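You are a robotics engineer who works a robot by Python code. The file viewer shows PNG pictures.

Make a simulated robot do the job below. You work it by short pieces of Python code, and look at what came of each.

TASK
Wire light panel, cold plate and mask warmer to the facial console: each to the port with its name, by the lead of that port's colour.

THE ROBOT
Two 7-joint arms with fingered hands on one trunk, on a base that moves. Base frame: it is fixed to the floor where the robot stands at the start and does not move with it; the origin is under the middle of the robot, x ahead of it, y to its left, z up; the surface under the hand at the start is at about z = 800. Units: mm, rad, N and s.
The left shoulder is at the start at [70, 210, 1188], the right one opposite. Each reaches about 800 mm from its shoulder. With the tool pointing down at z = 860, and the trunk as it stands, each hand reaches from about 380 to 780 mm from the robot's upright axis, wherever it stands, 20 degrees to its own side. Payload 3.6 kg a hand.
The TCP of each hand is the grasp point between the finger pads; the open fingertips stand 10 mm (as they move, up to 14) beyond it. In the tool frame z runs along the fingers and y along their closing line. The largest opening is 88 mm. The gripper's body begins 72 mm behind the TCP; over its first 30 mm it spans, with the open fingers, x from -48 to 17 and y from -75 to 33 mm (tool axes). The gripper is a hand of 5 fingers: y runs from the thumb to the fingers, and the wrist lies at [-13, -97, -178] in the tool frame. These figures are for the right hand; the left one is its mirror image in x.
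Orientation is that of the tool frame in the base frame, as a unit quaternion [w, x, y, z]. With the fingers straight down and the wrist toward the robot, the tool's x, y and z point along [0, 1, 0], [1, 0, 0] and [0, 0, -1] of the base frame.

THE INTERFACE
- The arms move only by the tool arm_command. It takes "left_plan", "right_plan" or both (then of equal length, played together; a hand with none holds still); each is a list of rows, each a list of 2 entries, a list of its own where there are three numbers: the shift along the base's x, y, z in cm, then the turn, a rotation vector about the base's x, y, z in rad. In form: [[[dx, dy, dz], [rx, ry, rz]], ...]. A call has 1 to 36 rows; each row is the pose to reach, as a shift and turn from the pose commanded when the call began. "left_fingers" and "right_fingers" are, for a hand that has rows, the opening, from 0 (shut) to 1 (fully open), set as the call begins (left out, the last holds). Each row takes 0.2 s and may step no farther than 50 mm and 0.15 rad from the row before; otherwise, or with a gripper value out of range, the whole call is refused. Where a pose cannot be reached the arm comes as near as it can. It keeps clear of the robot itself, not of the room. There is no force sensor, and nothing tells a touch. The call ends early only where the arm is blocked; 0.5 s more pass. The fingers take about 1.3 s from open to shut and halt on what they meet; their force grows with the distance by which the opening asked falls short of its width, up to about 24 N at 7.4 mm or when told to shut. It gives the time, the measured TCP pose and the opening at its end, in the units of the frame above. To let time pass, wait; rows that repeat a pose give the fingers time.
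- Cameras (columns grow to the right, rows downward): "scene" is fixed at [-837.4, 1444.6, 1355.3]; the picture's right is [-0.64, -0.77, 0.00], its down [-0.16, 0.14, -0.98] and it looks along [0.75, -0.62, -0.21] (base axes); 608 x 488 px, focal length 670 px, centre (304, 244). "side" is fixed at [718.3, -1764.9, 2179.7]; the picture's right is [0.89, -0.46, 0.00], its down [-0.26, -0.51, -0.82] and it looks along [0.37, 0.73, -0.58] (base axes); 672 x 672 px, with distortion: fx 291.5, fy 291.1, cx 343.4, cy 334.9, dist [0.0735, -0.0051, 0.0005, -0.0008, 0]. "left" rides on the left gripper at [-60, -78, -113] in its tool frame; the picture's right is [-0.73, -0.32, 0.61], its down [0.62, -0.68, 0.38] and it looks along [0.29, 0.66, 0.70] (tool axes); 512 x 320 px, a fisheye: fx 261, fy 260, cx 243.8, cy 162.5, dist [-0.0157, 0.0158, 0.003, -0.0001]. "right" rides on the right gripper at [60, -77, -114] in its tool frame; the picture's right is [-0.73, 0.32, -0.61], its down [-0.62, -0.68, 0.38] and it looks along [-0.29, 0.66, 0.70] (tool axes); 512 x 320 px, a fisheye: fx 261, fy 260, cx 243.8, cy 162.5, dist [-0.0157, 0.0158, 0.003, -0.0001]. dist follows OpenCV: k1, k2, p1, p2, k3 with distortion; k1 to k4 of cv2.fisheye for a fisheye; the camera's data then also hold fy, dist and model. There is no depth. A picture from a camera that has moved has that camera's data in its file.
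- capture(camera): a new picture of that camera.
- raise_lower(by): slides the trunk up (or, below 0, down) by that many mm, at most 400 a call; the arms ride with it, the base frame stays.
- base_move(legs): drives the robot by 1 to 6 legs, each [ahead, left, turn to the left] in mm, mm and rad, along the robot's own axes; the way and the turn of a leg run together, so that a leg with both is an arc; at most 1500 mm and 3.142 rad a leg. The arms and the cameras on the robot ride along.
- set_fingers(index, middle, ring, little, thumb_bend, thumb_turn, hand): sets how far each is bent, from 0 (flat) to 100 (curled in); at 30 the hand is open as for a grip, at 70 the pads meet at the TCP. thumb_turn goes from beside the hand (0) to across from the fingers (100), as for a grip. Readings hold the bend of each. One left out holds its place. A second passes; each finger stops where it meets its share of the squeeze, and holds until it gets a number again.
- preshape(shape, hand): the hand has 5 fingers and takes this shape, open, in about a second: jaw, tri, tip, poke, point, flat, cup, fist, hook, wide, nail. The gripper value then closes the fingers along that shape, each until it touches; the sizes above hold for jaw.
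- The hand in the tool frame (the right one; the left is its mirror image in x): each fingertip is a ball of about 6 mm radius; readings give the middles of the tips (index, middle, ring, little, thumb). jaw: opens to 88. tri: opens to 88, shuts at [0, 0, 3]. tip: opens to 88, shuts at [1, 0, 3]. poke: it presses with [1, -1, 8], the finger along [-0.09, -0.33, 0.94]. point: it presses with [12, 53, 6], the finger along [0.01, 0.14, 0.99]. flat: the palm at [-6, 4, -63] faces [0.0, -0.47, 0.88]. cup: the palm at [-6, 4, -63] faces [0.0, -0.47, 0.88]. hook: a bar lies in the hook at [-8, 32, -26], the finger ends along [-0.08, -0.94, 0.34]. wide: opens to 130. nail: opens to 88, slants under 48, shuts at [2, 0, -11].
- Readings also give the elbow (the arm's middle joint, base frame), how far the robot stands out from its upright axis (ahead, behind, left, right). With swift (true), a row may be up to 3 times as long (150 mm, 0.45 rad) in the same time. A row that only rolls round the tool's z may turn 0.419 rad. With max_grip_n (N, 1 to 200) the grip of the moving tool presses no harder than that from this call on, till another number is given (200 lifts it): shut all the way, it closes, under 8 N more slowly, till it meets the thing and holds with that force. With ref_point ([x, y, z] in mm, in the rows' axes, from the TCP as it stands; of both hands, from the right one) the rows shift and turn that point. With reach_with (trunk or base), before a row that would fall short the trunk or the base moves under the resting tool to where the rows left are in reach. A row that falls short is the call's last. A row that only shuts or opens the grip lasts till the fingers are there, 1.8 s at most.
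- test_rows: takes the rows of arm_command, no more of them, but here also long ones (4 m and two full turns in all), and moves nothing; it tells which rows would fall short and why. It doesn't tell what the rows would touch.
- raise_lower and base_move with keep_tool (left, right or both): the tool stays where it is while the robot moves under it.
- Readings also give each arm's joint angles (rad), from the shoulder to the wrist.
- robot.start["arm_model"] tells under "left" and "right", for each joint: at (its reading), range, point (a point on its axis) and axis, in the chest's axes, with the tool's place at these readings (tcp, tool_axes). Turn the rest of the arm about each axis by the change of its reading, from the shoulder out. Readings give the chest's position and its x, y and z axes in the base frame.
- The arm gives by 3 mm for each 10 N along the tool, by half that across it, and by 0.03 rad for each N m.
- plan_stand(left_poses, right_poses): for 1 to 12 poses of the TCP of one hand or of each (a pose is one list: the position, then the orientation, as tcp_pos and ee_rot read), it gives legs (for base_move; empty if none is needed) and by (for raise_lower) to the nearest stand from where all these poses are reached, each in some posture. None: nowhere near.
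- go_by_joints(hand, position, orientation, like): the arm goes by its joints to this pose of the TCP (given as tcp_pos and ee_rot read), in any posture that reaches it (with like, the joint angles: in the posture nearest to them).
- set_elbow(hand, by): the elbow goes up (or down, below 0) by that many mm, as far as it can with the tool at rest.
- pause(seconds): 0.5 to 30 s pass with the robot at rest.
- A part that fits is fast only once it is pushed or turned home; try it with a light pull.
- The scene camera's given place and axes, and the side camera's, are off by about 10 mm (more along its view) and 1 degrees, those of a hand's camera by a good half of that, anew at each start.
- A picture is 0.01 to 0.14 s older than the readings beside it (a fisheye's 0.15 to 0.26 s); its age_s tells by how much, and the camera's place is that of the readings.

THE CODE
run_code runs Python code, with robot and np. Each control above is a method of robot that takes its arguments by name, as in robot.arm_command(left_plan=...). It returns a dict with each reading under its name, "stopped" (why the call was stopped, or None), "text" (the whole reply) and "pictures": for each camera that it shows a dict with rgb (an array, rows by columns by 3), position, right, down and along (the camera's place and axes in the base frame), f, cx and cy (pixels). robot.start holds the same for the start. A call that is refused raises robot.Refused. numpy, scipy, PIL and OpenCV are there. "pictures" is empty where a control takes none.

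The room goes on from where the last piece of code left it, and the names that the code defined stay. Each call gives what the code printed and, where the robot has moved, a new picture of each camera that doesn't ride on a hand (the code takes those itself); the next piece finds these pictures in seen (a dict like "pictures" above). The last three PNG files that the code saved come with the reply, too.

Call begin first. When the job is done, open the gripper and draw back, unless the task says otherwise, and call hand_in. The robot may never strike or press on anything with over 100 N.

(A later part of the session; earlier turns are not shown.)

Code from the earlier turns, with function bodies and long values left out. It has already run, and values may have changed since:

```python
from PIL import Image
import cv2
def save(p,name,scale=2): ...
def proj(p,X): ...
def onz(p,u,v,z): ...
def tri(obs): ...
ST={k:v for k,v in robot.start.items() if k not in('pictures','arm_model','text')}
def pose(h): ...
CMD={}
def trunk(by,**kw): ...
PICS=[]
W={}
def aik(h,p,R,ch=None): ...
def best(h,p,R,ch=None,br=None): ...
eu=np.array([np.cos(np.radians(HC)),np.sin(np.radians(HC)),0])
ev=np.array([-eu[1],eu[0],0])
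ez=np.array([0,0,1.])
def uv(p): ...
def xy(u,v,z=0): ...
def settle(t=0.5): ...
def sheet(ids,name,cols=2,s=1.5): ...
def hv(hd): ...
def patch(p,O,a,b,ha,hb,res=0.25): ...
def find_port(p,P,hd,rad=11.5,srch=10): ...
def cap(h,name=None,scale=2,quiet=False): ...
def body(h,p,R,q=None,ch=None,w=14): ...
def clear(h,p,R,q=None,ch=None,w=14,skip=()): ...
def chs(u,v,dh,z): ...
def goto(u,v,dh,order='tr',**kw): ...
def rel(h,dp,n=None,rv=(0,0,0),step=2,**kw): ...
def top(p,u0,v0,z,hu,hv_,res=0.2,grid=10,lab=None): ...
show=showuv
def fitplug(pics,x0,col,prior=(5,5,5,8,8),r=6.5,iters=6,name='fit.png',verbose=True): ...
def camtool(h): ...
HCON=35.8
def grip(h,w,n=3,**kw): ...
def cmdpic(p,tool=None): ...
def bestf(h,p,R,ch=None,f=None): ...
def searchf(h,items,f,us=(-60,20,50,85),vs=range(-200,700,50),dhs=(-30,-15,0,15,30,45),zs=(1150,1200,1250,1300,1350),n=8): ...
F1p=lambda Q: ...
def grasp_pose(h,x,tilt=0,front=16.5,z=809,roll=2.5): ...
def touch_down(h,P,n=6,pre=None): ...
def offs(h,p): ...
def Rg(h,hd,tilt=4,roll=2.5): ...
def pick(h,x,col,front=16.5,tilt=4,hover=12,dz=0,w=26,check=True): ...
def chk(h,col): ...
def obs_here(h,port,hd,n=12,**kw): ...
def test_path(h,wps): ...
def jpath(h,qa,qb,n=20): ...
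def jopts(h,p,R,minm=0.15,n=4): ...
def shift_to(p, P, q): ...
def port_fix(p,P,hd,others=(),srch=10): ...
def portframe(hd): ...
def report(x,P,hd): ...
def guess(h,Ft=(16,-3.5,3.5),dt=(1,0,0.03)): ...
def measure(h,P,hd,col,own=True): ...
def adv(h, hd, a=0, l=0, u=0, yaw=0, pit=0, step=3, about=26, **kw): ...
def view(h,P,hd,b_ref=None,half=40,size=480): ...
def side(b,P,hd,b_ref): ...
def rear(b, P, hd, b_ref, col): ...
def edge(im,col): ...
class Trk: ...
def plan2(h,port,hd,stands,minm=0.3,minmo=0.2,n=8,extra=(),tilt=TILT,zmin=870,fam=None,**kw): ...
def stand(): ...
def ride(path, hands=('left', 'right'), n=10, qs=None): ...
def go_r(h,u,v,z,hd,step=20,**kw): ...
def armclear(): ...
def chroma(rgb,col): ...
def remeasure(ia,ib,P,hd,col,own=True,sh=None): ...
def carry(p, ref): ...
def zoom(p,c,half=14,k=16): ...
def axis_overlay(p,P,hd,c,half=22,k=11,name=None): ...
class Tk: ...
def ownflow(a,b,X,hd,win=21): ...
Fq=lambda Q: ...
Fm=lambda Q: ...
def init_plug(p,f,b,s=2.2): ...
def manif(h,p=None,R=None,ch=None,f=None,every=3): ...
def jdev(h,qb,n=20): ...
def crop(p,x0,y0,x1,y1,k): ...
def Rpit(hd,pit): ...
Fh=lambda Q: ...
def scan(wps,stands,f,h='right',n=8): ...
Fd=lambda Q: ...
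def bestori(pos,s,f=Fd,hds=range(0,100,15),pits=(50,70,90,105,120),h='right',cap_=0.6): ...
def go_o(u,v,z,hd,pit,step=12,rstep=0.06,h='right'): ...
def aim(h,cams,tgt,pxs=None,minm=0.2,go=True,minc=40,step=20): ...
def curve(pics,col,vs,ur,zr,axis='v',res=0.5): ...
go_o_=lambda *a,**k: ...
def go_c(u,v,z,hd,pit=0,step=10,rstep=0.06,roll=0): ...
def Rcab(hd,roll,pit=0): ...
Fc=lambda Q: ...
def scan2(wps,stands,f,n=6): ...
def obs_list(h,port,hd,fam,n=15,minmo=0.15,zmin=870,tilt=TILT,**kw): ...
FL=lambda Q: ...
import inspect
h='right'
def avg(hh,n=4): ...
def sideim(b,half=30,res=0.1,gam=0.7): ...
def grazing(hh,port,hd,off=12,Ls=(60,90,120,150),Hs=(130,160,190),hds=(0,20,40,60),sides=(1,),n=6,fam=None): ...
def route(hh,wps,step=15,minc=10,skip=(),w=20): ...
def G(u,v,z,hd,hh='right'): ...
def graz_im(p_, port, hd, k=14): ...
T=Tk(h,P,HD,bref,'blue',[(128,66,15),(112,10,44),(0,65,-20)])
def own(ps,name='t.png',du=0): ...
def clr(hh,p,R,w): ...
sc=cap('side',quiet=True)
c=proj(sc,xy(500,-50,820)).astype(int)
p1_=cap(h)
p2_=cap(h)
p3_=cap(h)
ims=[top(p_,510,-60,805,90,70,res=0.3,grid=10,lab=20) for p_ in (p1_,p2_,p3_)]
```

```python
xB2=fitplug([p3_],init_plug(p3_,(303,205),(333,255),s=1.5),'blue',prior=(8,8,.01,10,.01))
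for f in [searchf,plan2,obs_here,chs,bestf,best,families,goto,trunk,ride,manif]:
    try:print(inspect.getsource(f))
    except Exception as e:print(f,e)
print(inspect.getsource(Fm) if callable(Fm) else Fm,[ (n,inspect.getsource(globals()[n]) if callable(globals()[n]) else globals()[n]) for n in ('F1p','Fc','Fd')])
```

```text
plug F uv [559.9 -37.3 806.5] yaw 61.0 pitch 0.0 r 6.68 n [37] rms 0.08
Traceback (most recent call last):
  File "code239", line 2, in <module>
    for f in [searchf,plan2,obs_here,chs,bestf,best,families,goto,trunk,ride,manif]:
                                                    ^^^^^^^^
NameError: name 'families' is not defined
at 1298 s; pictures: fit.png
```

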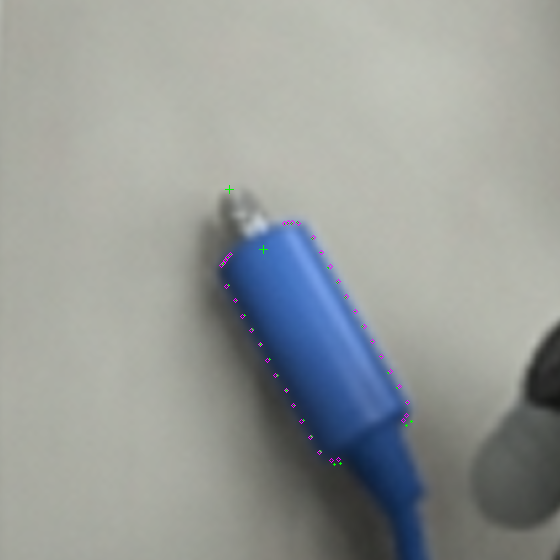

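```python
import time;t0=time.time()
PB_=W['cBlue'];gp=xB2[:3]-hv(xB2[3])*17;gp[2]=810
items=[(gp,Rg(h,61)),G(430,-45,843,45),(PB_-hv(HCON)*70+ez*3.5,Rg(h,HCON)),(PB_-hv(HCON)*14+ez*3.5,Rg(h,HCON,6))]
print(clear(h,gp,Rg(h,61),w=25,skip=('table',)))
print('now',[round(float(bestf(h,a_,b_,None,Fm)[0]),2) for a_,b_ in items])
rs=searchf(h,items,Fm,us=(-40,10,55),vs=range(350,760,50),dhs=(-30,-15,0,15,30),zs=(1200,1250,1300,1350),n=15);print(time.time()-t0)
st=[r[1] for r in rs if r[0]>0.28];print(len(st))
res3=plan2(h,PB_,HCON,st,minm=0.28,fam=Fm,n=12,Ds=(200,260,330,400),als=(50,65,80),els=(8,18,30));print(time.time()-t0)
```

```text
[(7.0, 'console', 32), (33.0, 'panel', 28), (34.0, 'light', 23)]
now [0.48, 0.16, -1.0, -1.0]
(0.6, (55, 650, 0, 1200), [0.65, 0.8, 0.66, 0.6], [1.0, 1.1, -1.5, 0.7, 1.4, -0.4, 0.7])
(0.59, (10, 600, 15, 1200), [0.9, 0.76, 0.6, 0.59], [0.5, 1.4, -1.2, 0.9, 1.2, -0.4, 1.1])
(0.52, (-40, 600, 30, 1200), [0.53, 0.64, 0.52, 0.6], [-0.1, 1.4, -0.9, 0.6, 2.3, -0.3, 0.4])
(0.51, (-40, 600, 15, 1200), [0.51, 0.85, 0.61, 0.63], [0.8, 1.2, -1.3, 0.5, 1.4, -0.5, 0.7])
(0.49, (10, 600, 15, 1250), [0.66, 0.72, 0.49, 0.56], [0.6, 1.3, -1.4, 0.7, 1.4, -0.3, 1.0])
(0.49, (-40, 550, 30, 1200), [0.7, 0.61, 0.49, 0.57], [-0.4, 1.6, -0.8, 1.0, 1.3, -0.1, 1.6])
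(0.49, (-40, 550, 15, 1200), [0.9, 0.76, 0.49, 0.49], [0.8, 1.3, -1.4, 0.9, 1.0, -0.5, 1.3])
(0.48, (55, 600, 0, 1200), [0.89, 0.72, 0.55, 0.48], [1.0, 1.3, -1.5, 1.0, 1.0, -0.5, 1.2])
(0.46, (10, 550, 30, 1200), [0.66, 0.49, 0.46, 0.48], [0.7, 1.7, -1.9, 1.2, 0.5, -0.2, 2.3])
(0.46, (10, 550, 15, 1200), [0.91, 0.74, 0.46, 0.46], [0.2, 1.5, -0.9, 1.2, 0.8, -0.5, 1.5])
(0.45, (10, 550, 15, 1250), [1.0, 0.68, 0.45, 0.45], [0.7, 1.4, -1.5, 1.0, 0.8, -0.4, 1.7])
(0.44, (55, 600, 0, 1300), [0.44, 0.82, 0.51, 0.52], [0.8, 0.9, -1.5, 0.5, 1.3, -0.3, 0.8])
(0.43, (55, 600, 0, 1250), [0.81, 0.73, 0.5, 0.43], [0.6, 1.1, -1.1, 0.8, 0.9, -0.5, 1.0])
(0.43, (-40, 500, 30, 1200), [0.89, 0.59, 0.44, 0.43], [0.2, 1.7, -1.3, 1.2, 0.8, -0.3, 2.0])
(0.42, (55, 550, 0, 1350), [0.45, 0.72, 0.42, 0.42], [0.7, 0.8, -1.5, 0.5, 0.9, -0.3, 1.3])
3.1927340030670166
34
rejected [12, 8, 876, 306]
350 candidates
0.14 (55, 550, 0, 1350) 0.45 0.42 (1, 400, 80, 8, 20, (340, 80)) [1.0, 1.2, -2.1, 1.6, 0.4, -0.9, 2.5] [0.4, 0.0, -1.6, 1.3, 1.8, 0.6, -1.7] tcp [403. 314. 899.] cam [277. 395. 895.]
0.13 (-40, 500, 15, 1200) 0.42 0.3 (1, 400, 65, 8, 20, (340, 80)) [-0.4, 1.9, -0.5, 1.9, 0.8, -1.0, 2.5] [0.5, -0.1, -1.6, 1.7, 2.4, 0.8, -2.5] tcp [332. 294. 899.] cam [189. 340. 895.]
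0.13 (10, 550, 0, 1300) 0.41 0.3 (1, 400, 65, 8, 20, (340, 80)) [1.2, 1.3, -2.2, 1.6, 0.6, -1.0, 2.4] [0.3, -0.1, -1.5, 1.4, 1.9, 0.9, -2.1] tcp [332. 294. 899.] cam [189. 340. 895.]
0.12 (55, 600, 0, 1200) 0.48 0.36 (1, 400, 80, 18, 320, (420, 170)) [-0.5, 1.8, -0.4, 1.9, 0.7, -0.9, 2.3] [0.6, -0.0, -1.6, 1.7, 2.4, 0.9, -1.3] tcp [410. 320. 911.] cam [284. 381. 963.]
0.11 (55, 550, 0, 1300) 0.39 0.3 (1, 400, 65, 8, 20, (340, 80)) [1.1, 1.4, -2.0, 1.7, 0.5, -1.0, 2.4] [0.1, -0.1, -1.6, 1.4, 1.8, 0.9, -2.1] tcp [332. 294. 899.] cam [189. 340. 895.]
0.11 (10, 500, 15, 1350) 0.39 0.29 (1, 400, 65, 8, 20, (340, 80)) [0.1, 1.4, -1.1, 1.6, 0.4, -1.0, 2.6] [0.2, -0.1, -1.6, 1.2, 1.6, 0.6, -1.9] tcp [332. 294. 899.] cam [189. 340. 895.]
0.11 (55, 600, 0, 1250) 0.43 0.33 (1, 400, 80, 8, 20, (340, 80)) [1.2, 1.5, -2.0, 1.7, 0.6, -1.0, 2.2] [0.5, -0.1, -1.5, 1.5, 2.3, 0.6, -2.3] tcp [403. 314. 899.] cam [277. 395. 895.]
0.10 (55, 550, 0, 1200) 0.37 0.3 (1, 400, 65, 8, 20, (340, 80)) [-0.7, 1.9, -0.2, 2.0, 0.6, -1.0, 2.5] [0.2, -0.1, -1.6, 1.8, -1.0, -1.0, 0.6] tcp [332. 294. 899.] cam [189. 340. 895.]
0.10 (55, 600, 0, 1300) 0.51 0.33 (1, 400, 80, 18, 340, (420, 170)) [0.7, 1.4, -1.5, 1.6, 0.5, -0.9, 2.2] [0.5, -0.1, -1.6, 1.4, 1.9, 0.6, -1.2] tcp [414. 311. 941.] cam [284. 381. 963.]
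0.08 (10, 500, 15, 1250) 0.35 0.35 (1, 400, 65, 8, 20, (340, 80)) [-0.3, 1.7, -0.7, 2.0, 0.5, -1.0, 2.6] [0.2, -0.1, -1.6, 1.6, 2.1, 0.7, -2.4] tcp [332. 294. 899.] cam [189. 340. 895.]
0.06 (10, 550, 15, 1200) 0.47 0.28 (1, 400, 80, 8, 20, (340, 80)) [0.4, 1.9, -1.3, 1.9, 0.6, -0.9, 2.4] [0.6, -0.1, -1.6, 1.5, -0.5, -0.5, 0.6] tcp [403. 314. 899.] cam [277. 395. 895.]
0.06 (10, 500, 30, 1200) 0.35 0.23 (1, 400, 65, 8, 20, (340, 80)) [1.0, 2.1, -2.0, 2.1, 0.5, -1.0, 2.5] [0.1, -0.2, -1.6, 1.7, -0.7, -0.6, 0.3] tcp [332. 294. 899.] cam [189. 340. 895.]
30.362721920013428
at 1298 s; pictures: none, as the robot has not moved
```

```python
route(h,[G(530,-50,880,75),G(545,-50,890,61)],step=10)
print(stand())
for s in np.linspace(0,1,5):
    st_=np.array([56,372,3,1296.])*(1-s)+np.array([55,580,0,1296.])*s;ch=chs(*st_)
    ml,ql=best('left',*pose('left'),ch);mr,qr=bestf(h,*pose(h),ch,Fm)
    print(st_,round(ml,2),ql.round(1),clear('left',*pose('left'),ql,ch)[0],round(mr,2),qr.round(1),clear(h,*pose(h),qr,ch)[0])
r=goto(55,580,0,keep_tool='both');print(r['stopped']);CMD.clear();show('left');show('right');armclear();print(stand())
```

```text
route (11.0, 'panel', 28, array([508., -60., 841.])) other 231 every row is in reach
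right uv [543.3 -49.5 891.4] cmd [545. -50. 890.] w 21.5 q [1.34, 1.24, -2.07, 1.79, 0.46, -1.04, 2.12]
[  55.8  372.3    2.9 1296.7]
[  56.  372.    3. 1296.] 0.61 [ 1.3  0.6 -1.9  1.9  1.5  0.6 -1.1] (53.0, 'cabinet', 37) 0.39 [ 1.4  1.2 -2.1  1.8  0.5 -1.   2.1] (31.0, 'panel', 28)
[  55.8  424.     2.2 1296. ] 0.67 [ 0.9  0.5 -1.5  1.8  1.4  0.2 -1.2] (53.0, 'cabinet', 37) 0.51 [ 1.3  1.3 -2.   1.7  0.5 -0.9  2. ] (31.0, 'panel', 28)
[  55.5  476.     1.5 1296. ] 0.76 [ 1.   0.4 -1.6  1.8  1.7  0.4 -1.5] (53.0, 'cabinet', 37) 0.62 [ 1.1  1.3 -1.7  1.5  0.6 -0.8  1.8] (31.0, 'panel', 28)
[  55.2  528.     0.8 1296. ] 0.61 [ 1.   0.2 -1.5  1.6  1.8  0.3 -1.6] (53.0, 'cabinet', 37) 0.77 [ 1.1  1.3 -1.8  1.3  0.7 -0.6  1.7] (31.0, 'panel', 28)
[  55.  580.    0. 1296.] 0.46 [ 1.   0.1 -1.6  1.5  1.9  0.4 -1.6] (53.0, 'cabinet', 37) 0.88 [ 1.   1.2 -1.6  1.1  0.9 -0.5  1.3] (31.0, 'panel', 28)
base None [-161.2, 557.0, 0.382]
 at uv [ 54.2 577.3] dh 0.386987773997447
None
left uv [ 523.8  309.8 1093.1] cmd None w 13.0 q [0.61, -0.01, -1.14, 1.53, 0.77, -0.06, -1.0]
right uv [543.7 -51.1 890.5] cmd None w 21.5 q [1.34, 1.24, -2.13, 1.14, 0.86, -0.44, 1.57]
  arm-arm 231 left [(55.0, 'cabinet', 37), (101.0, 'handle', 38)] right [(29.0, 'panel', 28), (49.0, 'console', 16)]
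[  54.2  577.3    0.4 1297.8]
at 1306 s; pictures: scene, side
```

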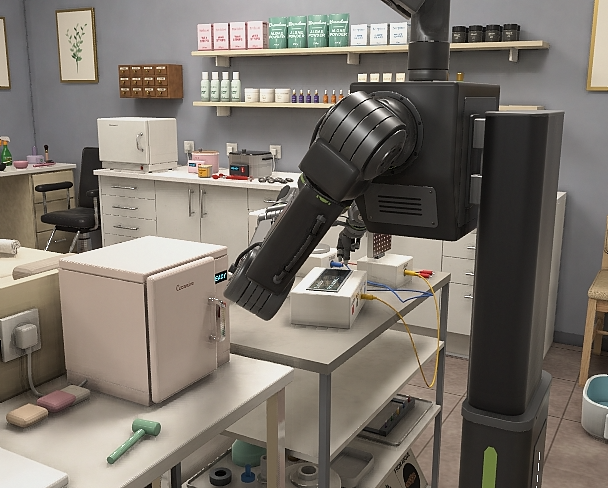

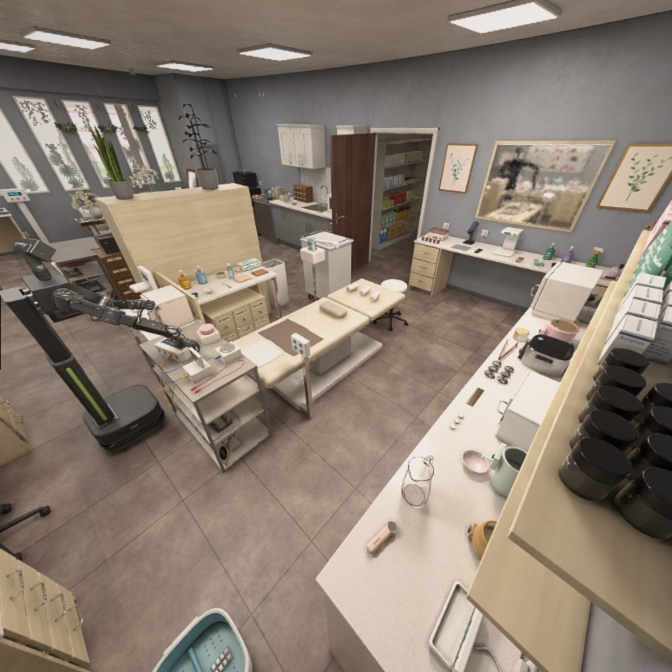

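```python
res4=obs_list(h,PB_,HCON,Fm,n=0,Ds=(300,350,400),als=(55,65,75),els=(16,22,28))
k=0
for i,r in enumerate(res4[:60]):
    t=test_path('left',[(r[2],r[3])])
    if t.startswith('every'):
        print(i,'%.2f'%r[0],r[1],uv(r[2]).round(),uv(r[2]+r[3]@camtool('left')[0]).round(),r[4].round(1).tolist(),'m %.2f clear %d %d turn %.1f'%r[5:]);k+=1
        if k>9:break
```

```text
ins m 0.45 [ 1.   1.4 -1.9  1.7  0.5 -1.   2.4]
rejected [9, 0, 534, 176]
0 -0.16 (1, 400, 75, 16, 40, (420, 170)) [ 347.  265. 1000.] [252. 369. 950.] [0.4, -0.1, -1.6, 1.6, 1.8, 0.5, -2.2] m 0.34 clear 85 108 turn 0.1
1 -0.16 (1, 400, 75, 16, 20, (420, 170)) [369. 282. 984.] [252. 369. 950.] [0.4, -0.0, -1.5, 1.5, 1.7, 0.5, -1.8] m 0.37 clear 103 93 turn 0.4
2 -0.18 (1, 400, 75, 16, 0, (420, 170)) [383. 298. 961.] [252. 369. 950.] [0.4, -0.0, -1.6, 1.5, 1.7, 0.7, -1.5] m 0.38 clear 125 79 turn 0.7
3 -0.20 (1, 400, 75, 16, 0, (340, 80)) [382. 308. 908.] [252. 369. 950.] [0.4, -0.1, -1.6, 1.5, -0.6, -0.8, 1.0] m 0.34 clear 133 49 turn 0.8
4 -0.20 (1, 400, 75, 16, 340, (420, 170)) [388. 311. 932.] [252. 369. 950.] [0.4, -0.0, -1.6, 1.4, 1.8, 0.8, -1.2] m 0.38 clear 149 70 turn 1.1
5 -0.20 (1, 400, 75, 16, 60, (420, 170)) [ 320.  248. 1005.] [252. 369. 950.] [0.4, -0.1, -1.6, 1.6, -1.1, -0.3, 0.3] m 0.31 clear 76 123 turn 0.3
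6 -0.20 (1, 400, 75, 22, 0, (420, 170)) [390. 286. 987.] [259. 357. 990.] [0.4, -0.1, -1.5, 1.6, 2.1, 0.7, -1.8] m 0.35 clear 108 94 turn 0.7
7 -0.21 (1, 400, 75, 22, 20, (420, 170)) [ 377.  268. 1010.] [259. 357. 990.] [0.5, -0.1, -1.6, 1.6, 2.2, 0.6, -2.2] m 0.32 clear 86 111 turn 0.4
8 -0.21 (1, 400, 75, 22, 340, (420, 170)) [394. 301. 959.] [259. 357. 990.] [0.4, -0.0, -1.6, 1.6, 2.2, 0.8, -1.5] m 0.36 clear 132 79 turn 1.1
9 -0.22 (1, 400, 75, 16, 320, (420, 170)) [384. 318. 901.] [252. 369. 950.] [0.3, -0.0, -1.6, 1.4, 1.9, 0.8, -0.9] m 0.37 clear 171 62 turn 1.4
at 1306 s; pictures: scene, side
```

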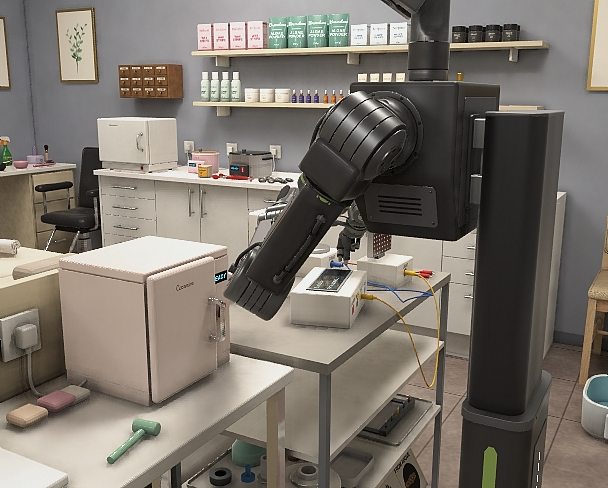

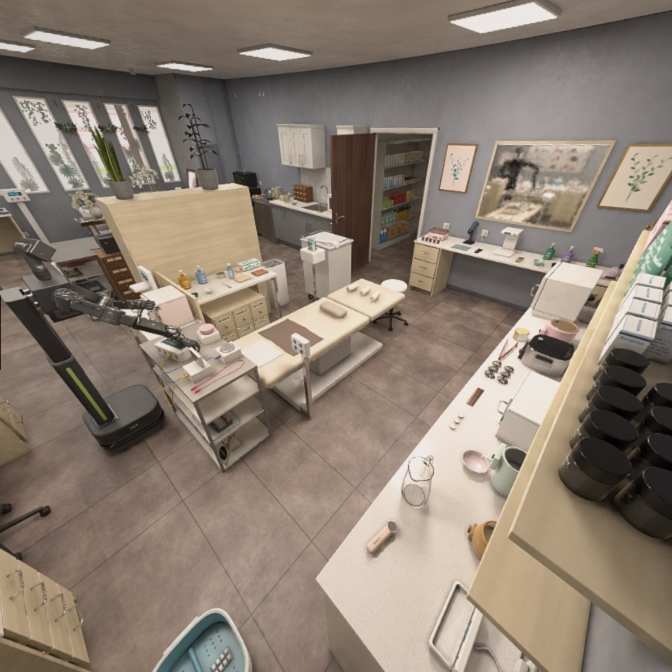

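```python
def armgap(pl,Rl,its):
    PB,rB=body('left',pl,Rl,best('left',pl,Rl)[1]);out=[]
    for p_,R_ in its:
        Q,M_,EL=aik(h,p_,R_);k=Fm(Q);cs=[]
        for q in Q[k][:12:4]:
            PA,rA=body(h,p_,R_,q);cs.append((np.linalg.norm(PA[:,None]-PB[None],axis=2)-rA[:,None]-rB[None]).min())
        out.append(round(min(cs)))
    return out
r=res4[4];cam=r[2]+r[3]@camtool('left')[0];dn=(PB_-cam)/np.linalg.norm(PB_-cam)
for i in (2,4):
  r=res4[i]
  for s in (0,40,70,100):
    pl=r[2]+dn*s+ez*s*0.12;m,q=best('left',pl,r[3])
    print(i,s,round(m,2),armgap(pl,r[3],items) if m>0 else None,clear('left',pl,r[3],q)[0],test_path('left',[(pl,r[3])])[:120])
```

```text
2 0 0.38 [174, 195, 133, 113] (80.0, 'console', 12) every row is in reach
2 40 0.26 [150, 166, 107, 83] (54.0, 'console', 12) left hand would fall short: row 1 (row 1: the arm would meet the robot's body; short by 10.0 mm and 0.035 rad; the last 
2 70 0.16 [131, 144, 85, 62] (45.0, 'console', 12) left hand would fall short: row 1 (row 1: the arm would meet the robot's body; short by 38.0 mm and 0.14 rad; the last p
2 100 0.04 [112, 118, 64, 45] (41.0, 'console', 12) left hand would fall short: row 1 (row 1: the arm would meet the robot's body; short by 67.0 mm and 0.244 rad; the last 
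4 0 0.38 [203, 216, 158, 137] (70.0, 'console', 12) every row is in reach
4 40 0.26 [178, 186, 126, 109] (36.0, 'console', 12) left hand would fall short: row 1 (row 1: the arm would meet the robot's body; short by 24.0 mm and 0.122 rad; the last 
4 70 0.15 [159, 160, 104, 91] (17.0, 'console', 12) left hand would fall short: row 1 (row 1: the arm would meet the robot's body; short by 52.0 mm and 0.279 rad; the last 
4 100 0.02 [142, 136, 86, 69] (13.0, 'console', 12) left hand would fall short: row 1 (row 1: the arm would meet the robot's body; short by 70.0 mm and 0.349 rad; the last
at 1306 s; pictures: scene, side
```

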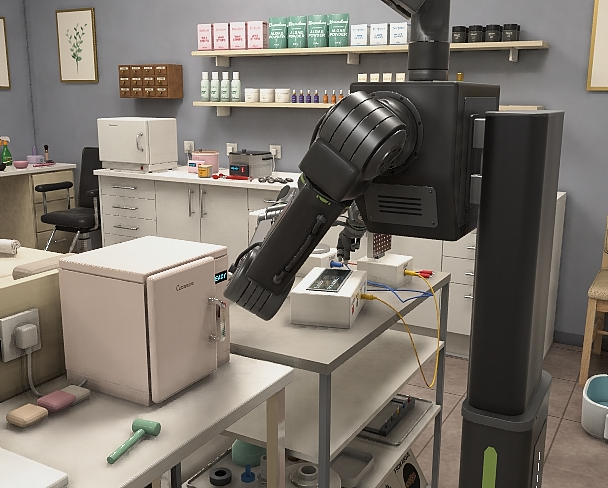

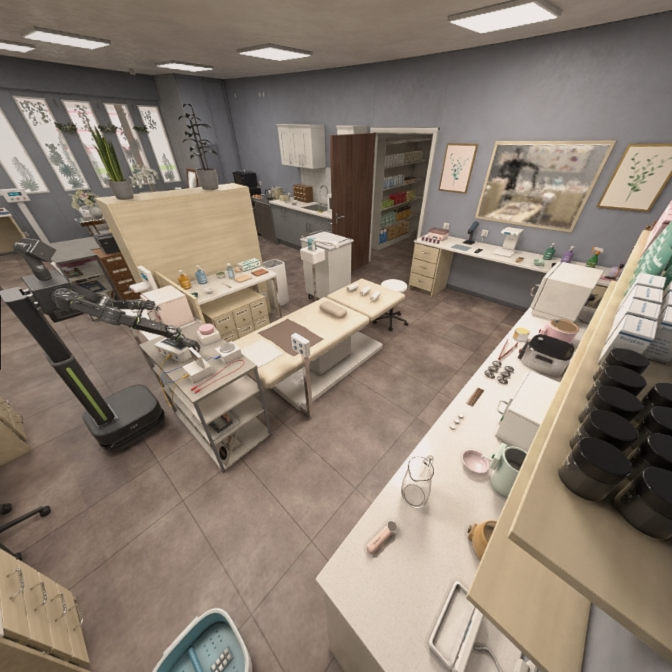

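```python
r=res4[2];route('left',[(r[2],r[3])],step=20)
settle();l=cap('left','l.png',2)
route(h,[G(440,-50,900,45),G(375,-10,890,36)],step=15);settle();d1=avg(h)
route(h,[(PB_-hv(HCON)*75+ez*25,Rg(h,HCON))],step=10);settle();d2=avg(h)
sheet([d1['id'],d2['id']],'s.png',2,1.5);save(d2,'r.png',2)
for p_ in (d1,d2):
    Q,q,c,im=find_port(p_,PB_,HCON,srch=8);print(uv(Q),q,c,portframe(HCON)@(p_['position']-PB_))
```

```text
route (68.0, 'cabinet', 33, array([ 506.,  308., 1077.])) other 217 every row is in reach
left uv [381.7 298.7 960.7] cmd [383.2 298.2 960.9] w 13.0 q [0.26, -0.03, -1.43, 1.5, -1.51, -0.55, 1.62]
pic 605 left [ 95.8 434.6 949.3]
route (27.0, 'panel', 23, array([518., -51., 893.])) other 172 every row is in reach
right uv [374.5 -10.9 890. ] cmd [375. -10. 890.] w 21.5 q [1.21, 1.63, -2.07, 1.82, 0.41, -0.94, 2.27]
route (54.0, 'table', 12, array([368.,  15., 865.])) other 144 every row is in reach
right uv [364.2  14.9 864.8] cmd [367.5  15.3 864.7] w 21.5 q [1.16, 1.56, -2.11, 1.84, 0.34, -0.98, 2.42]
[440.4  33.1 831.7] [ 98.8 196.5] 0.7952632904052734 [-23.6  59.2 156.3]
[441.3  29.5 831.7] [126.8 146.8] 0.3976951837539673 [-25.6  84.3 132.2]
at 1317 s; pictures: scene, side, l.png, s.png, r.png
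```

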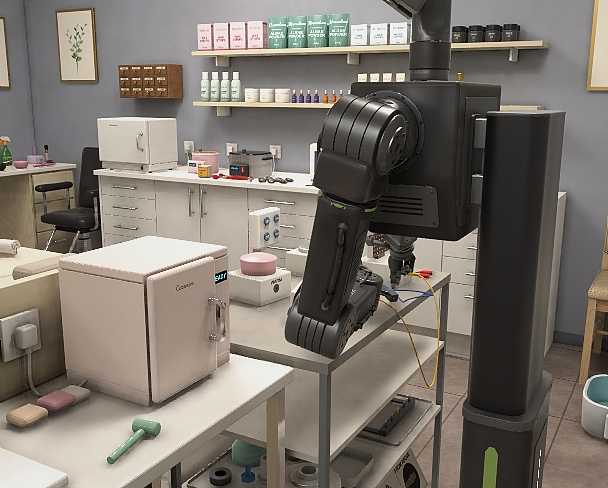

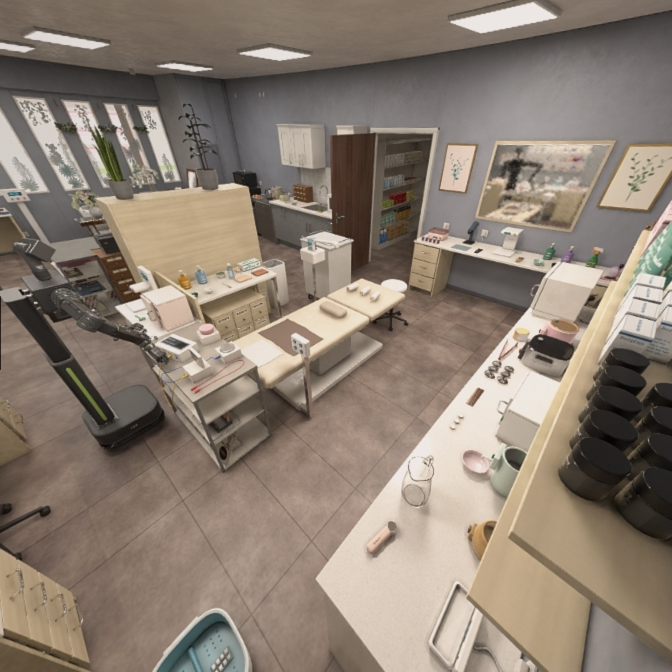

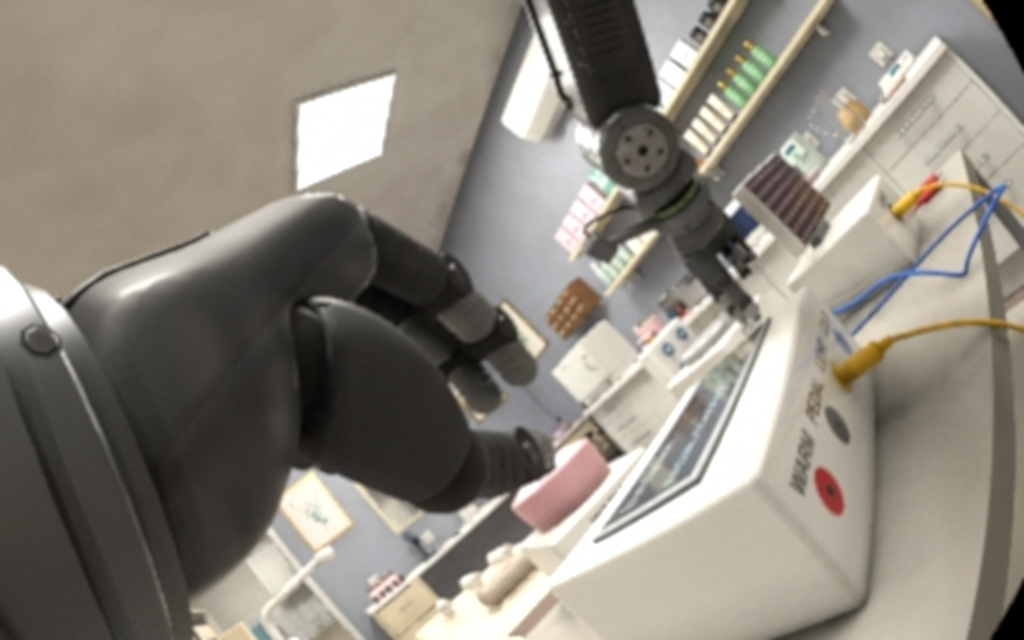

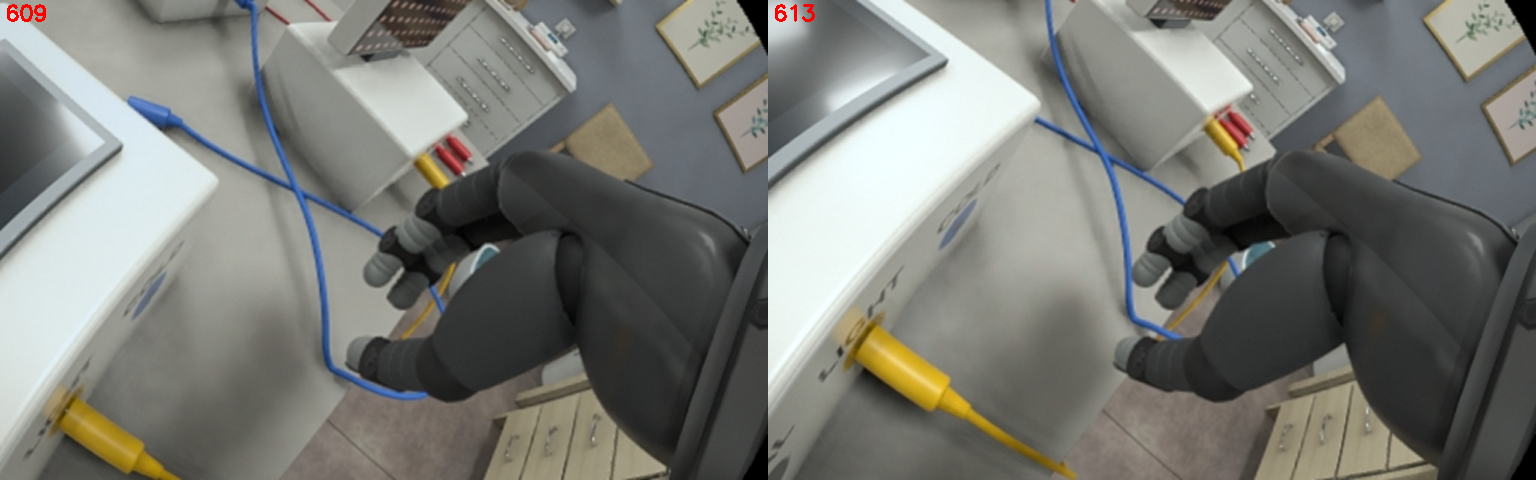

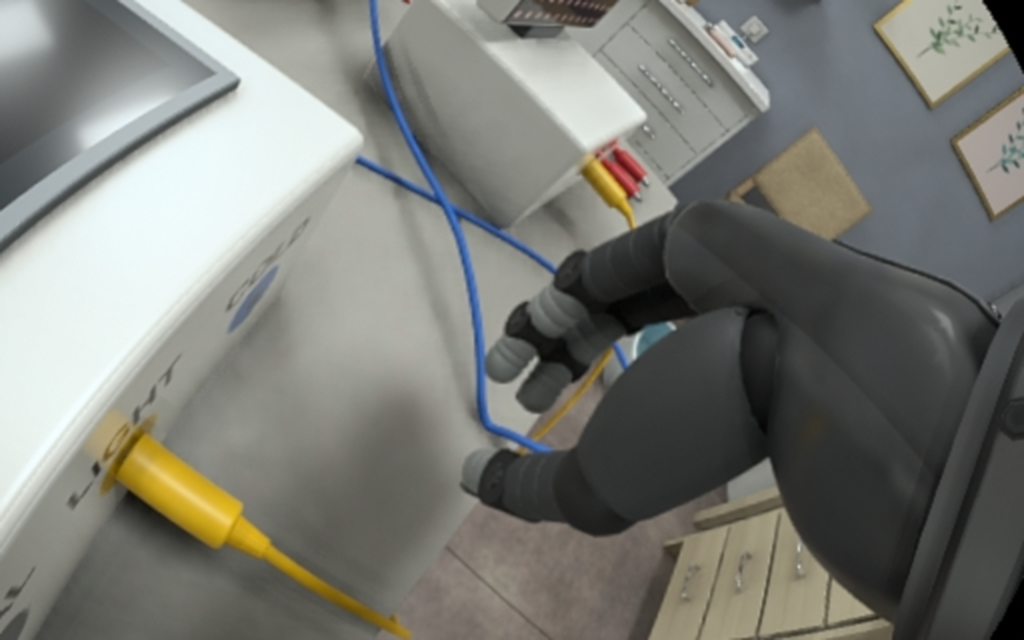

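```python
route(h,[(PB_-hv(HCON)*57+ez*25+hv(HCON+90)*15,Rg(h,HCON))],step=6);settle();d3=avg(h)
route(h,[(PB_-hv(HCON)*95+ez*12,Rg(h,HCON+8))],step=8);settle();d4=avg(h)
def bluec(p_,X,half=14):
    c=proj(p_,X);x0,y0=(c-half).astype(int);im=p_['rgb'][y0:y0+2*half+1,x0:x0+2*half+1].astype(float)
    w=np.clip(im[...,2]-0.5*(im[...,0]+im[...,1])-8,0,None);w=np.minimum(w,0.6*w.max());w[w<0.3*w.max()]=0
    yy,xx=np.mgrid[:w.shape[0],:w.shape[1]];return x0+(w*xx).sum()/w.sum(),y0+(w*yy).sum()/w.sum()
obs=[(p_,*bluec(p_,PB_-ez*4)) for p_ in (d1,d2,d4)]
X,e=tri(obs);print(uv(X),e,portframe(HCON)@(X-PB_))
obs=[(cmdpic(p_),*o[1:]) for p_,o in zip((d1,d2,d4),obs)];Xc,e=tri(obs);print('cmd',uv(Xc),e,portframe(HCON)@(Xc-PB_))
for o in obs:print(portframe(HCON)@(onz(*o,840)-PB_))
Image.fromarray(graz_im(d3,W['cYel']+(X-PB_),HCON)).save('t.png');print(portframe(HCON)@(d3['position']-X))
sheet([d3['id'],d4['id']],'s.png',2,1.5)
```

```text
route (45.0, 'console', 4, array([381.,  34., 865.])) other 123 every row is in reach
right uv [380.4  34.2 865.3] cmd [381.3  34.3 864.7] w 21.5 q [1.16, 1.52, -2.09, 1.86, 0.36, -1.05, 2.43]
route (41.0, 'table', 12, array([348.,  10., 852.])) other 127 every row is in reach
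right uv [346.1   9.1 853.2] cmd [348.1  10.3 851.7] w 21.5 q [1.09, 1.6, -2.13, 1.83, 0.18, -0.85, 2.44]
[438.2  36.1 840.6] [0.4 0.6 0.6] [-1.4  2.7  0.9]
cmd [443.   32.9 833.8] [1.  0.3 0.8] [ 2.5 -1.5 -5.9]
[0.7 0.2 0.3]
[1.7 2.2 0.3]
[0.1 3.7 0.3]
[ -3.9  96.8 131.7]
at 1321 s; pictures: scene, side, t.png, s.png
```

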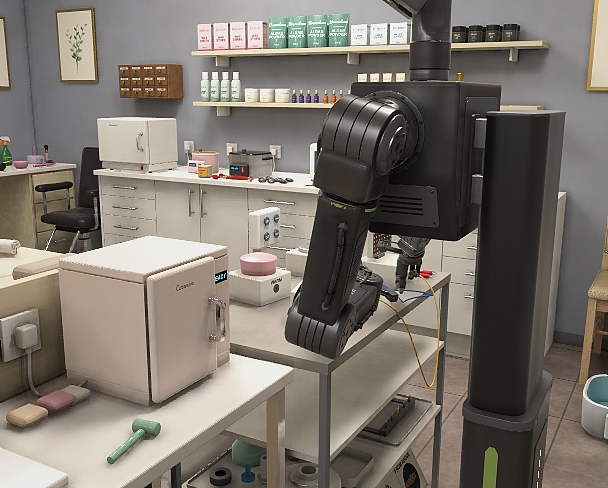

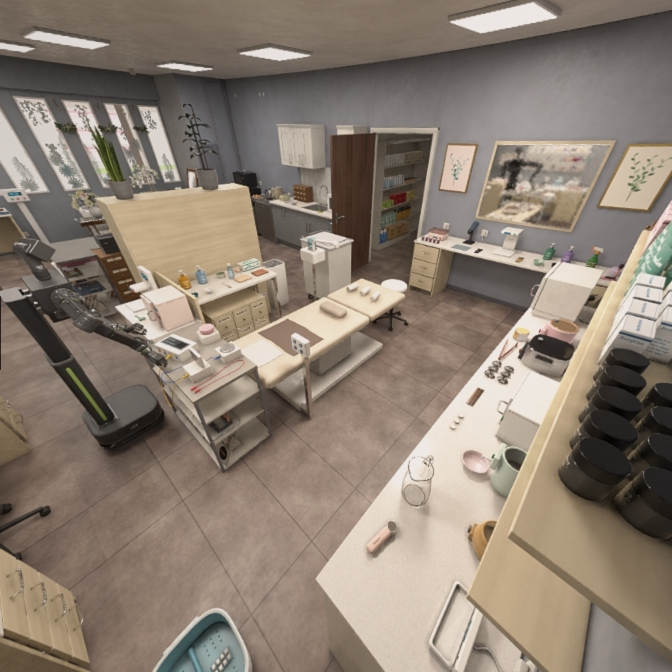

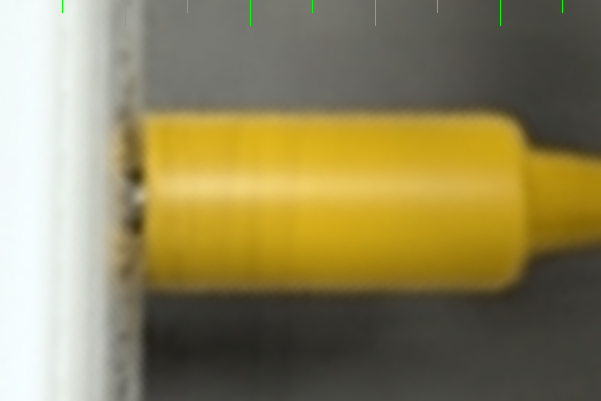

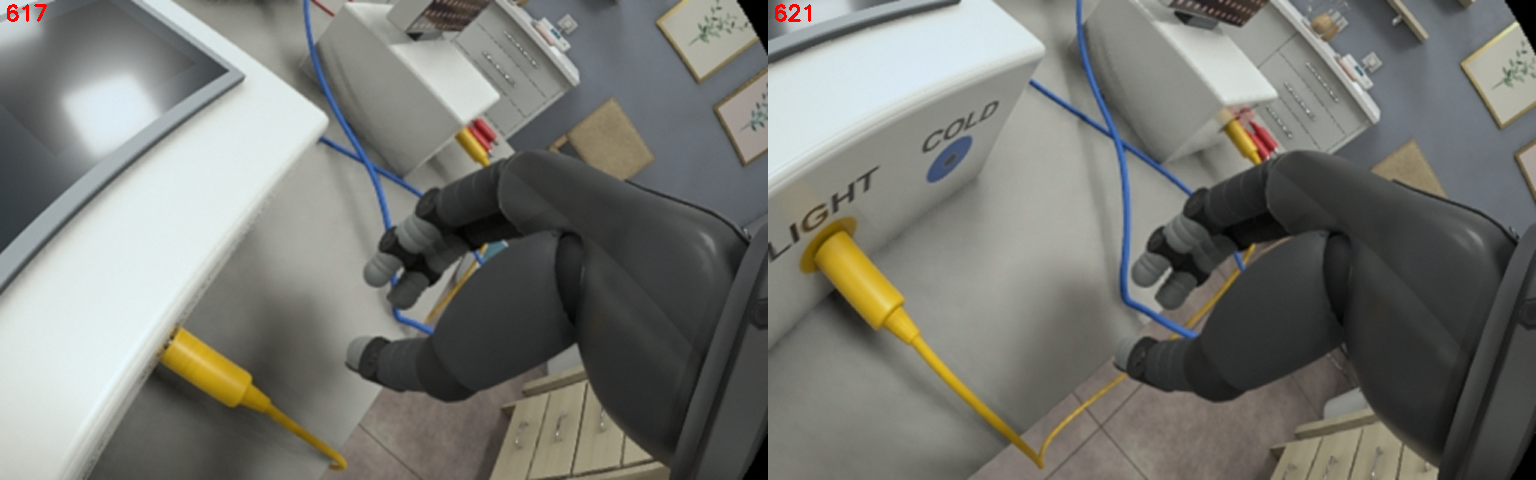

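```python
def colc(p_,X,col,half=20):
    c=proj(p_,X);x0,y0=(c-half).astype(int);im=p_['rgb'][y0:y0+2*half+1,x0:x0+2*half+1]
    return im
dP=X-PB_;PY=W['cYel']+dP;PB2=X.copy();PB2[2]=840;PY[2]=840
lb=avg('left')
print(portframe(HCON)@(lb['position']-PY))
x0=np.array(list(PY-hv(HCON)*1.2)+[HCON,0.])
for ps in ([d2,d4],[d1,d4],[d3,d4]):
    x=fitplug(ps,x0,'yellow',prior=(3,3,3,5,5),name=None);report(x,PY,HCON)
# side view from the left camera, registered on the red and grey ports
Q,q,c,im=find_port(lb,W['cGrey']+dP,HCON,srch=10);print(uv(Q),c)
Q2,q2,c2,im2=find_port(lb,W['cRed']+dP,HCON,srch=10);print(uv(Q2),c2)
lb2,_=shift_to(lb,W['cGrey']+dP,q)
class _T:pass
def sideim(b,P_=None,hd=None,half=30,res=0.1,gam=0.7):
    P_=T.P if P_ is None else P_;hd=T.hd if hd is None else hd
    im=patch(b,P_-hv(hd)*18,-hv(hd),-ez,half+5,half-10,res)[0];im=(255*(im/255.)**gam).astype(np.uint8).copy()
    for x in range(0,50,10):
        X=int((half+5-18+x)/res);cv2.line(im,(X,0),(X,25),(0,255,0),1);cv2.line(im,(X,im.shape[0]-25),(X,im.shape[0]),(0,255,0),1)
    for z in(-6.5,0,6.5):
        Y=int((half-10-z)/res);cv2.line(im,(0,Y),(25,Y),(0,255,0),1);cv2.line(im,(im.shape[1]-25,Y),(im.shape[1],Y),(0,255,0),1)
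    return im
Image.fromarray(np.vstack([sideim(lb2,PY,HCON),sideim(lb2,PB2,HCON)])).save('v.png')
```

```text
[-101.8  311.6  109.3]
plug F uv [421.9  93.7 851.3] yaw 36.6 pitch 3.5 r 6.12 n [36, 33] rms 0.12
   F (ahead,left,up) [-1.7  1.6 11.3] tip [ 8.2  1.8 11.9] yaw err 0.8 pitch 3.5
plug F uv [425.2  92.4 843.1] yaw 36.5 pitch 3.2 r 6.51 n [36, 33] rms 0.13
   F (ahead,left,up) [ 1.1 -0.4  3.1] tip [11.1 -0.3  3.7] yaw err 0.7 pitch 3.2
plug F uv [421.7  94.2 850.2] yaw 36.2 pitch 0.7 r 6.83 n [34, 34] rms 0.32
   F (ahead,left,up) [-1.8  2.2 10.2] tip [ 8.2  2.3 10.3] yaw err 0.4 pitch 0.7
[411.3 142.5 836.8] 0.9441407918930054
[396.5 200.2 837.1] 0.9632064700126648
at 1321 s; pictures: v.png
```

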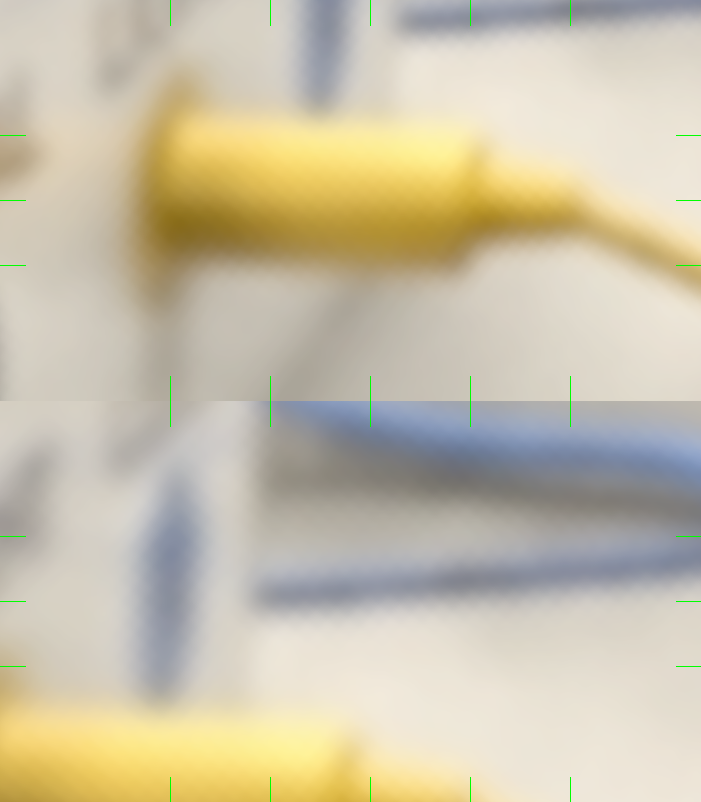

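```python
lb3,_=shift_to(lb2,PB2,proj(lb2,PB2+ez*1.3+hv(HCON)*0.3))
def ptop(p_,P_,hd,z,a0,a1,hl=18,res=0.1):
    c=P_+hv(hd)*(a0+a1)/2;c=np.array([c[0],c[1],z]);ha=(a1-a0)/2
    im=patch(p_,c,-hv(hd+90),-hv(hd),hl,ha,res)[0];ov=im.copy()
    for a_ in range(int(np.ceil(a0/5))*5,int(a1)+1,5):
        r_=int(round((a1-a_)/res));cv2.line(ov,(0,r_),(im.shape[1],r_),(0,0,255),1)
    for l_ in range(-15,16,5):
        c_=int(round((hl-l_)/res));cv2.line(ov,(c_,0),(c_,im.shape[0]),(0,255,0) if l_==0 else (0,0,255),1)
    im=cv2.addWeighted(im,.65,ov,.35,0)
    for a_ in range(int(np.ceil(a0/5))*5,int(a1)+1,5):cv2.putText(im,'%d'%a_,(2,int((a1-a_)/res)+4),0,0.4,(200,0,200),1)
    return im
def own(ps,name='t.png',ztop=None,du=0):
    rows=[];ztop=ztop or T.ztop
    for p_ in ps:
        q_=cmdpic(p_,p_['cmd'])
        rows.append(np.vstack([ptop(q_,T.P,T.hd,ztop,-6+du,14+du),ptop(q_,T.P,T.hd,840,-46+du,-4+du)]))
    Image.fromarray(np.hstack(rows)).save(name)
def TK(P_,hd,bref,col,dev,ztop):
    T=Tk(h,P_,hd,bref,col,dev);T.ztop=ztop;return T
def sides(bs):Image.fromarray(np.vstack([sideim(b_) for b_ in bs])).save('v.png')
M=portframe(HCON);T=TK(PY,HCON,lb3,'yellow',[(0,58,0),(0,116,0),(0,160,25)],885)
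def PP(a,l,u,tilt=6):return (T.P+T.M.T@np.array([a,l,u],float),Rg(T.h,T.hd,tilt))
print(bestf(h,*PP(-15,0,2),None,Fm))
route(h,[PP(-70,-25,35),PP(-23,0,25)],step=8,minc=2);T.look();own([T.a]);sides([T.bb]);armclear()
```

```text
(np.float64(0.2584323822342318), array([ 1.3,  1.3, -2.3,  1.8,  0.4, -1.1,  2.6]))
route (14.0, 'console', 0, array([402.,  87., 865.])) other 71 every row is in reach
right uv [399.1  88.3 866.1] cmd [401.7  86.8 865. ] w 21.5 q [1.12, 1.43, -2.04, 1.95, 0.35, -1.18, 2.53]
cmd [-23.  -0.  25.] read [-25.2   2.1  26.1] hand 0.0 rear 29.1 z -0.7 dev [0.0, 0.0, 0.0] w 21.5
  arm-arm 67 left [(80.0, 'console', 12), (139.0, 'table', 32)] right [(16.0, 'console', 0), (56.0, 'table', 12)]
at 1325 s; pictures: scene, side, t.png, v.png
```

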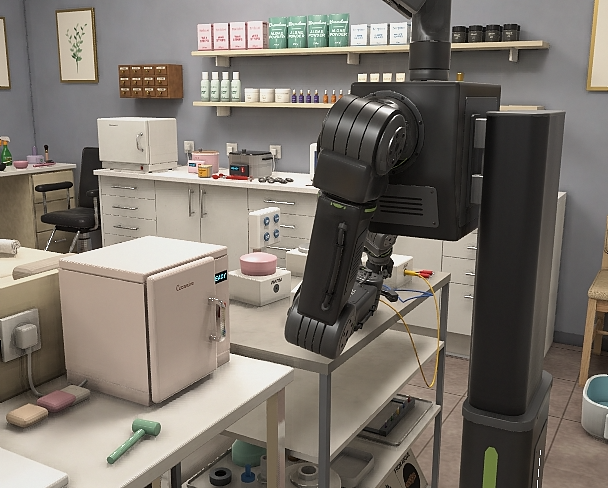

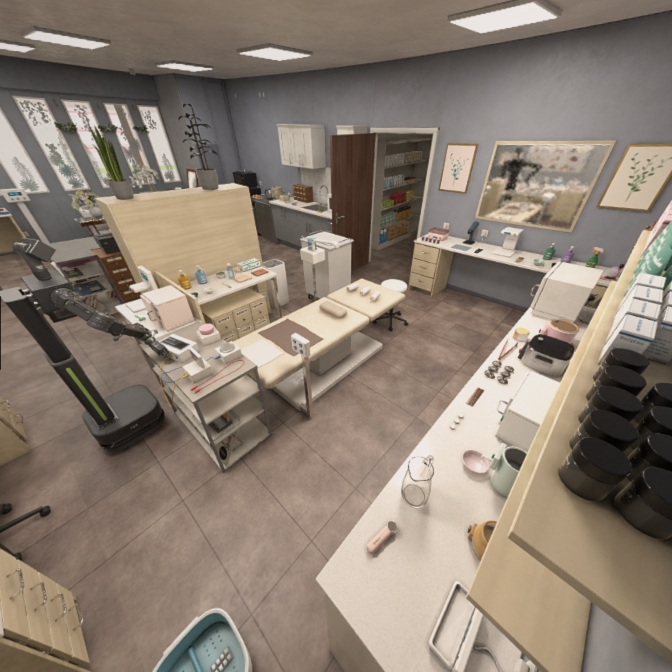

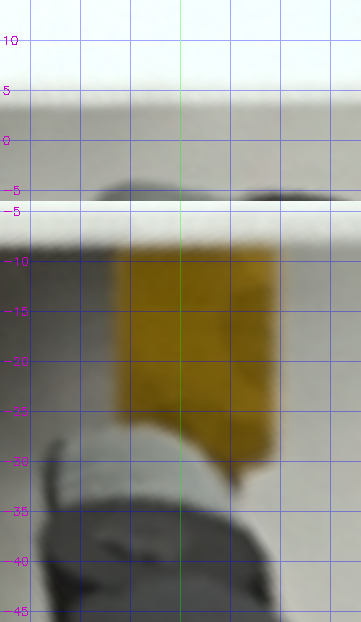

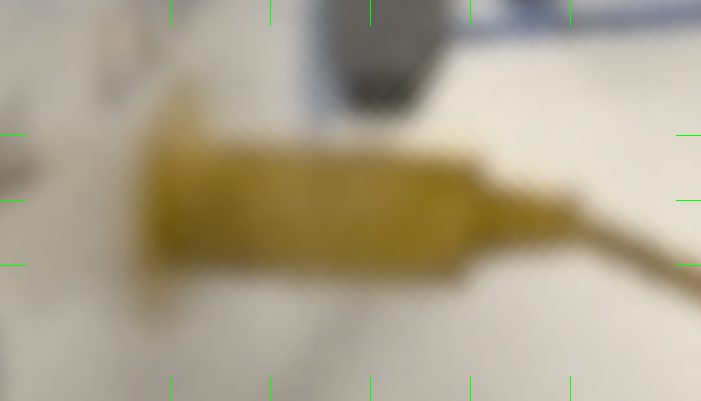

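```python
adv(h,HCON,a=3.5,l=-2.5,u=-23.7,step=3);T.look();own([T.a]);sides([T.bb]);save(T.a,'r.png',2)
```

```text
cmd [-19.5  -2.5   1.3] read [-20.1  -2.3   0.4] hand 4.5 rear 29.0 z -1.0 dev [-0.1, -0.1, 0.1] w 21.5
at 1328 s; pictures: scene, side, t.png, v.png, r.png
```

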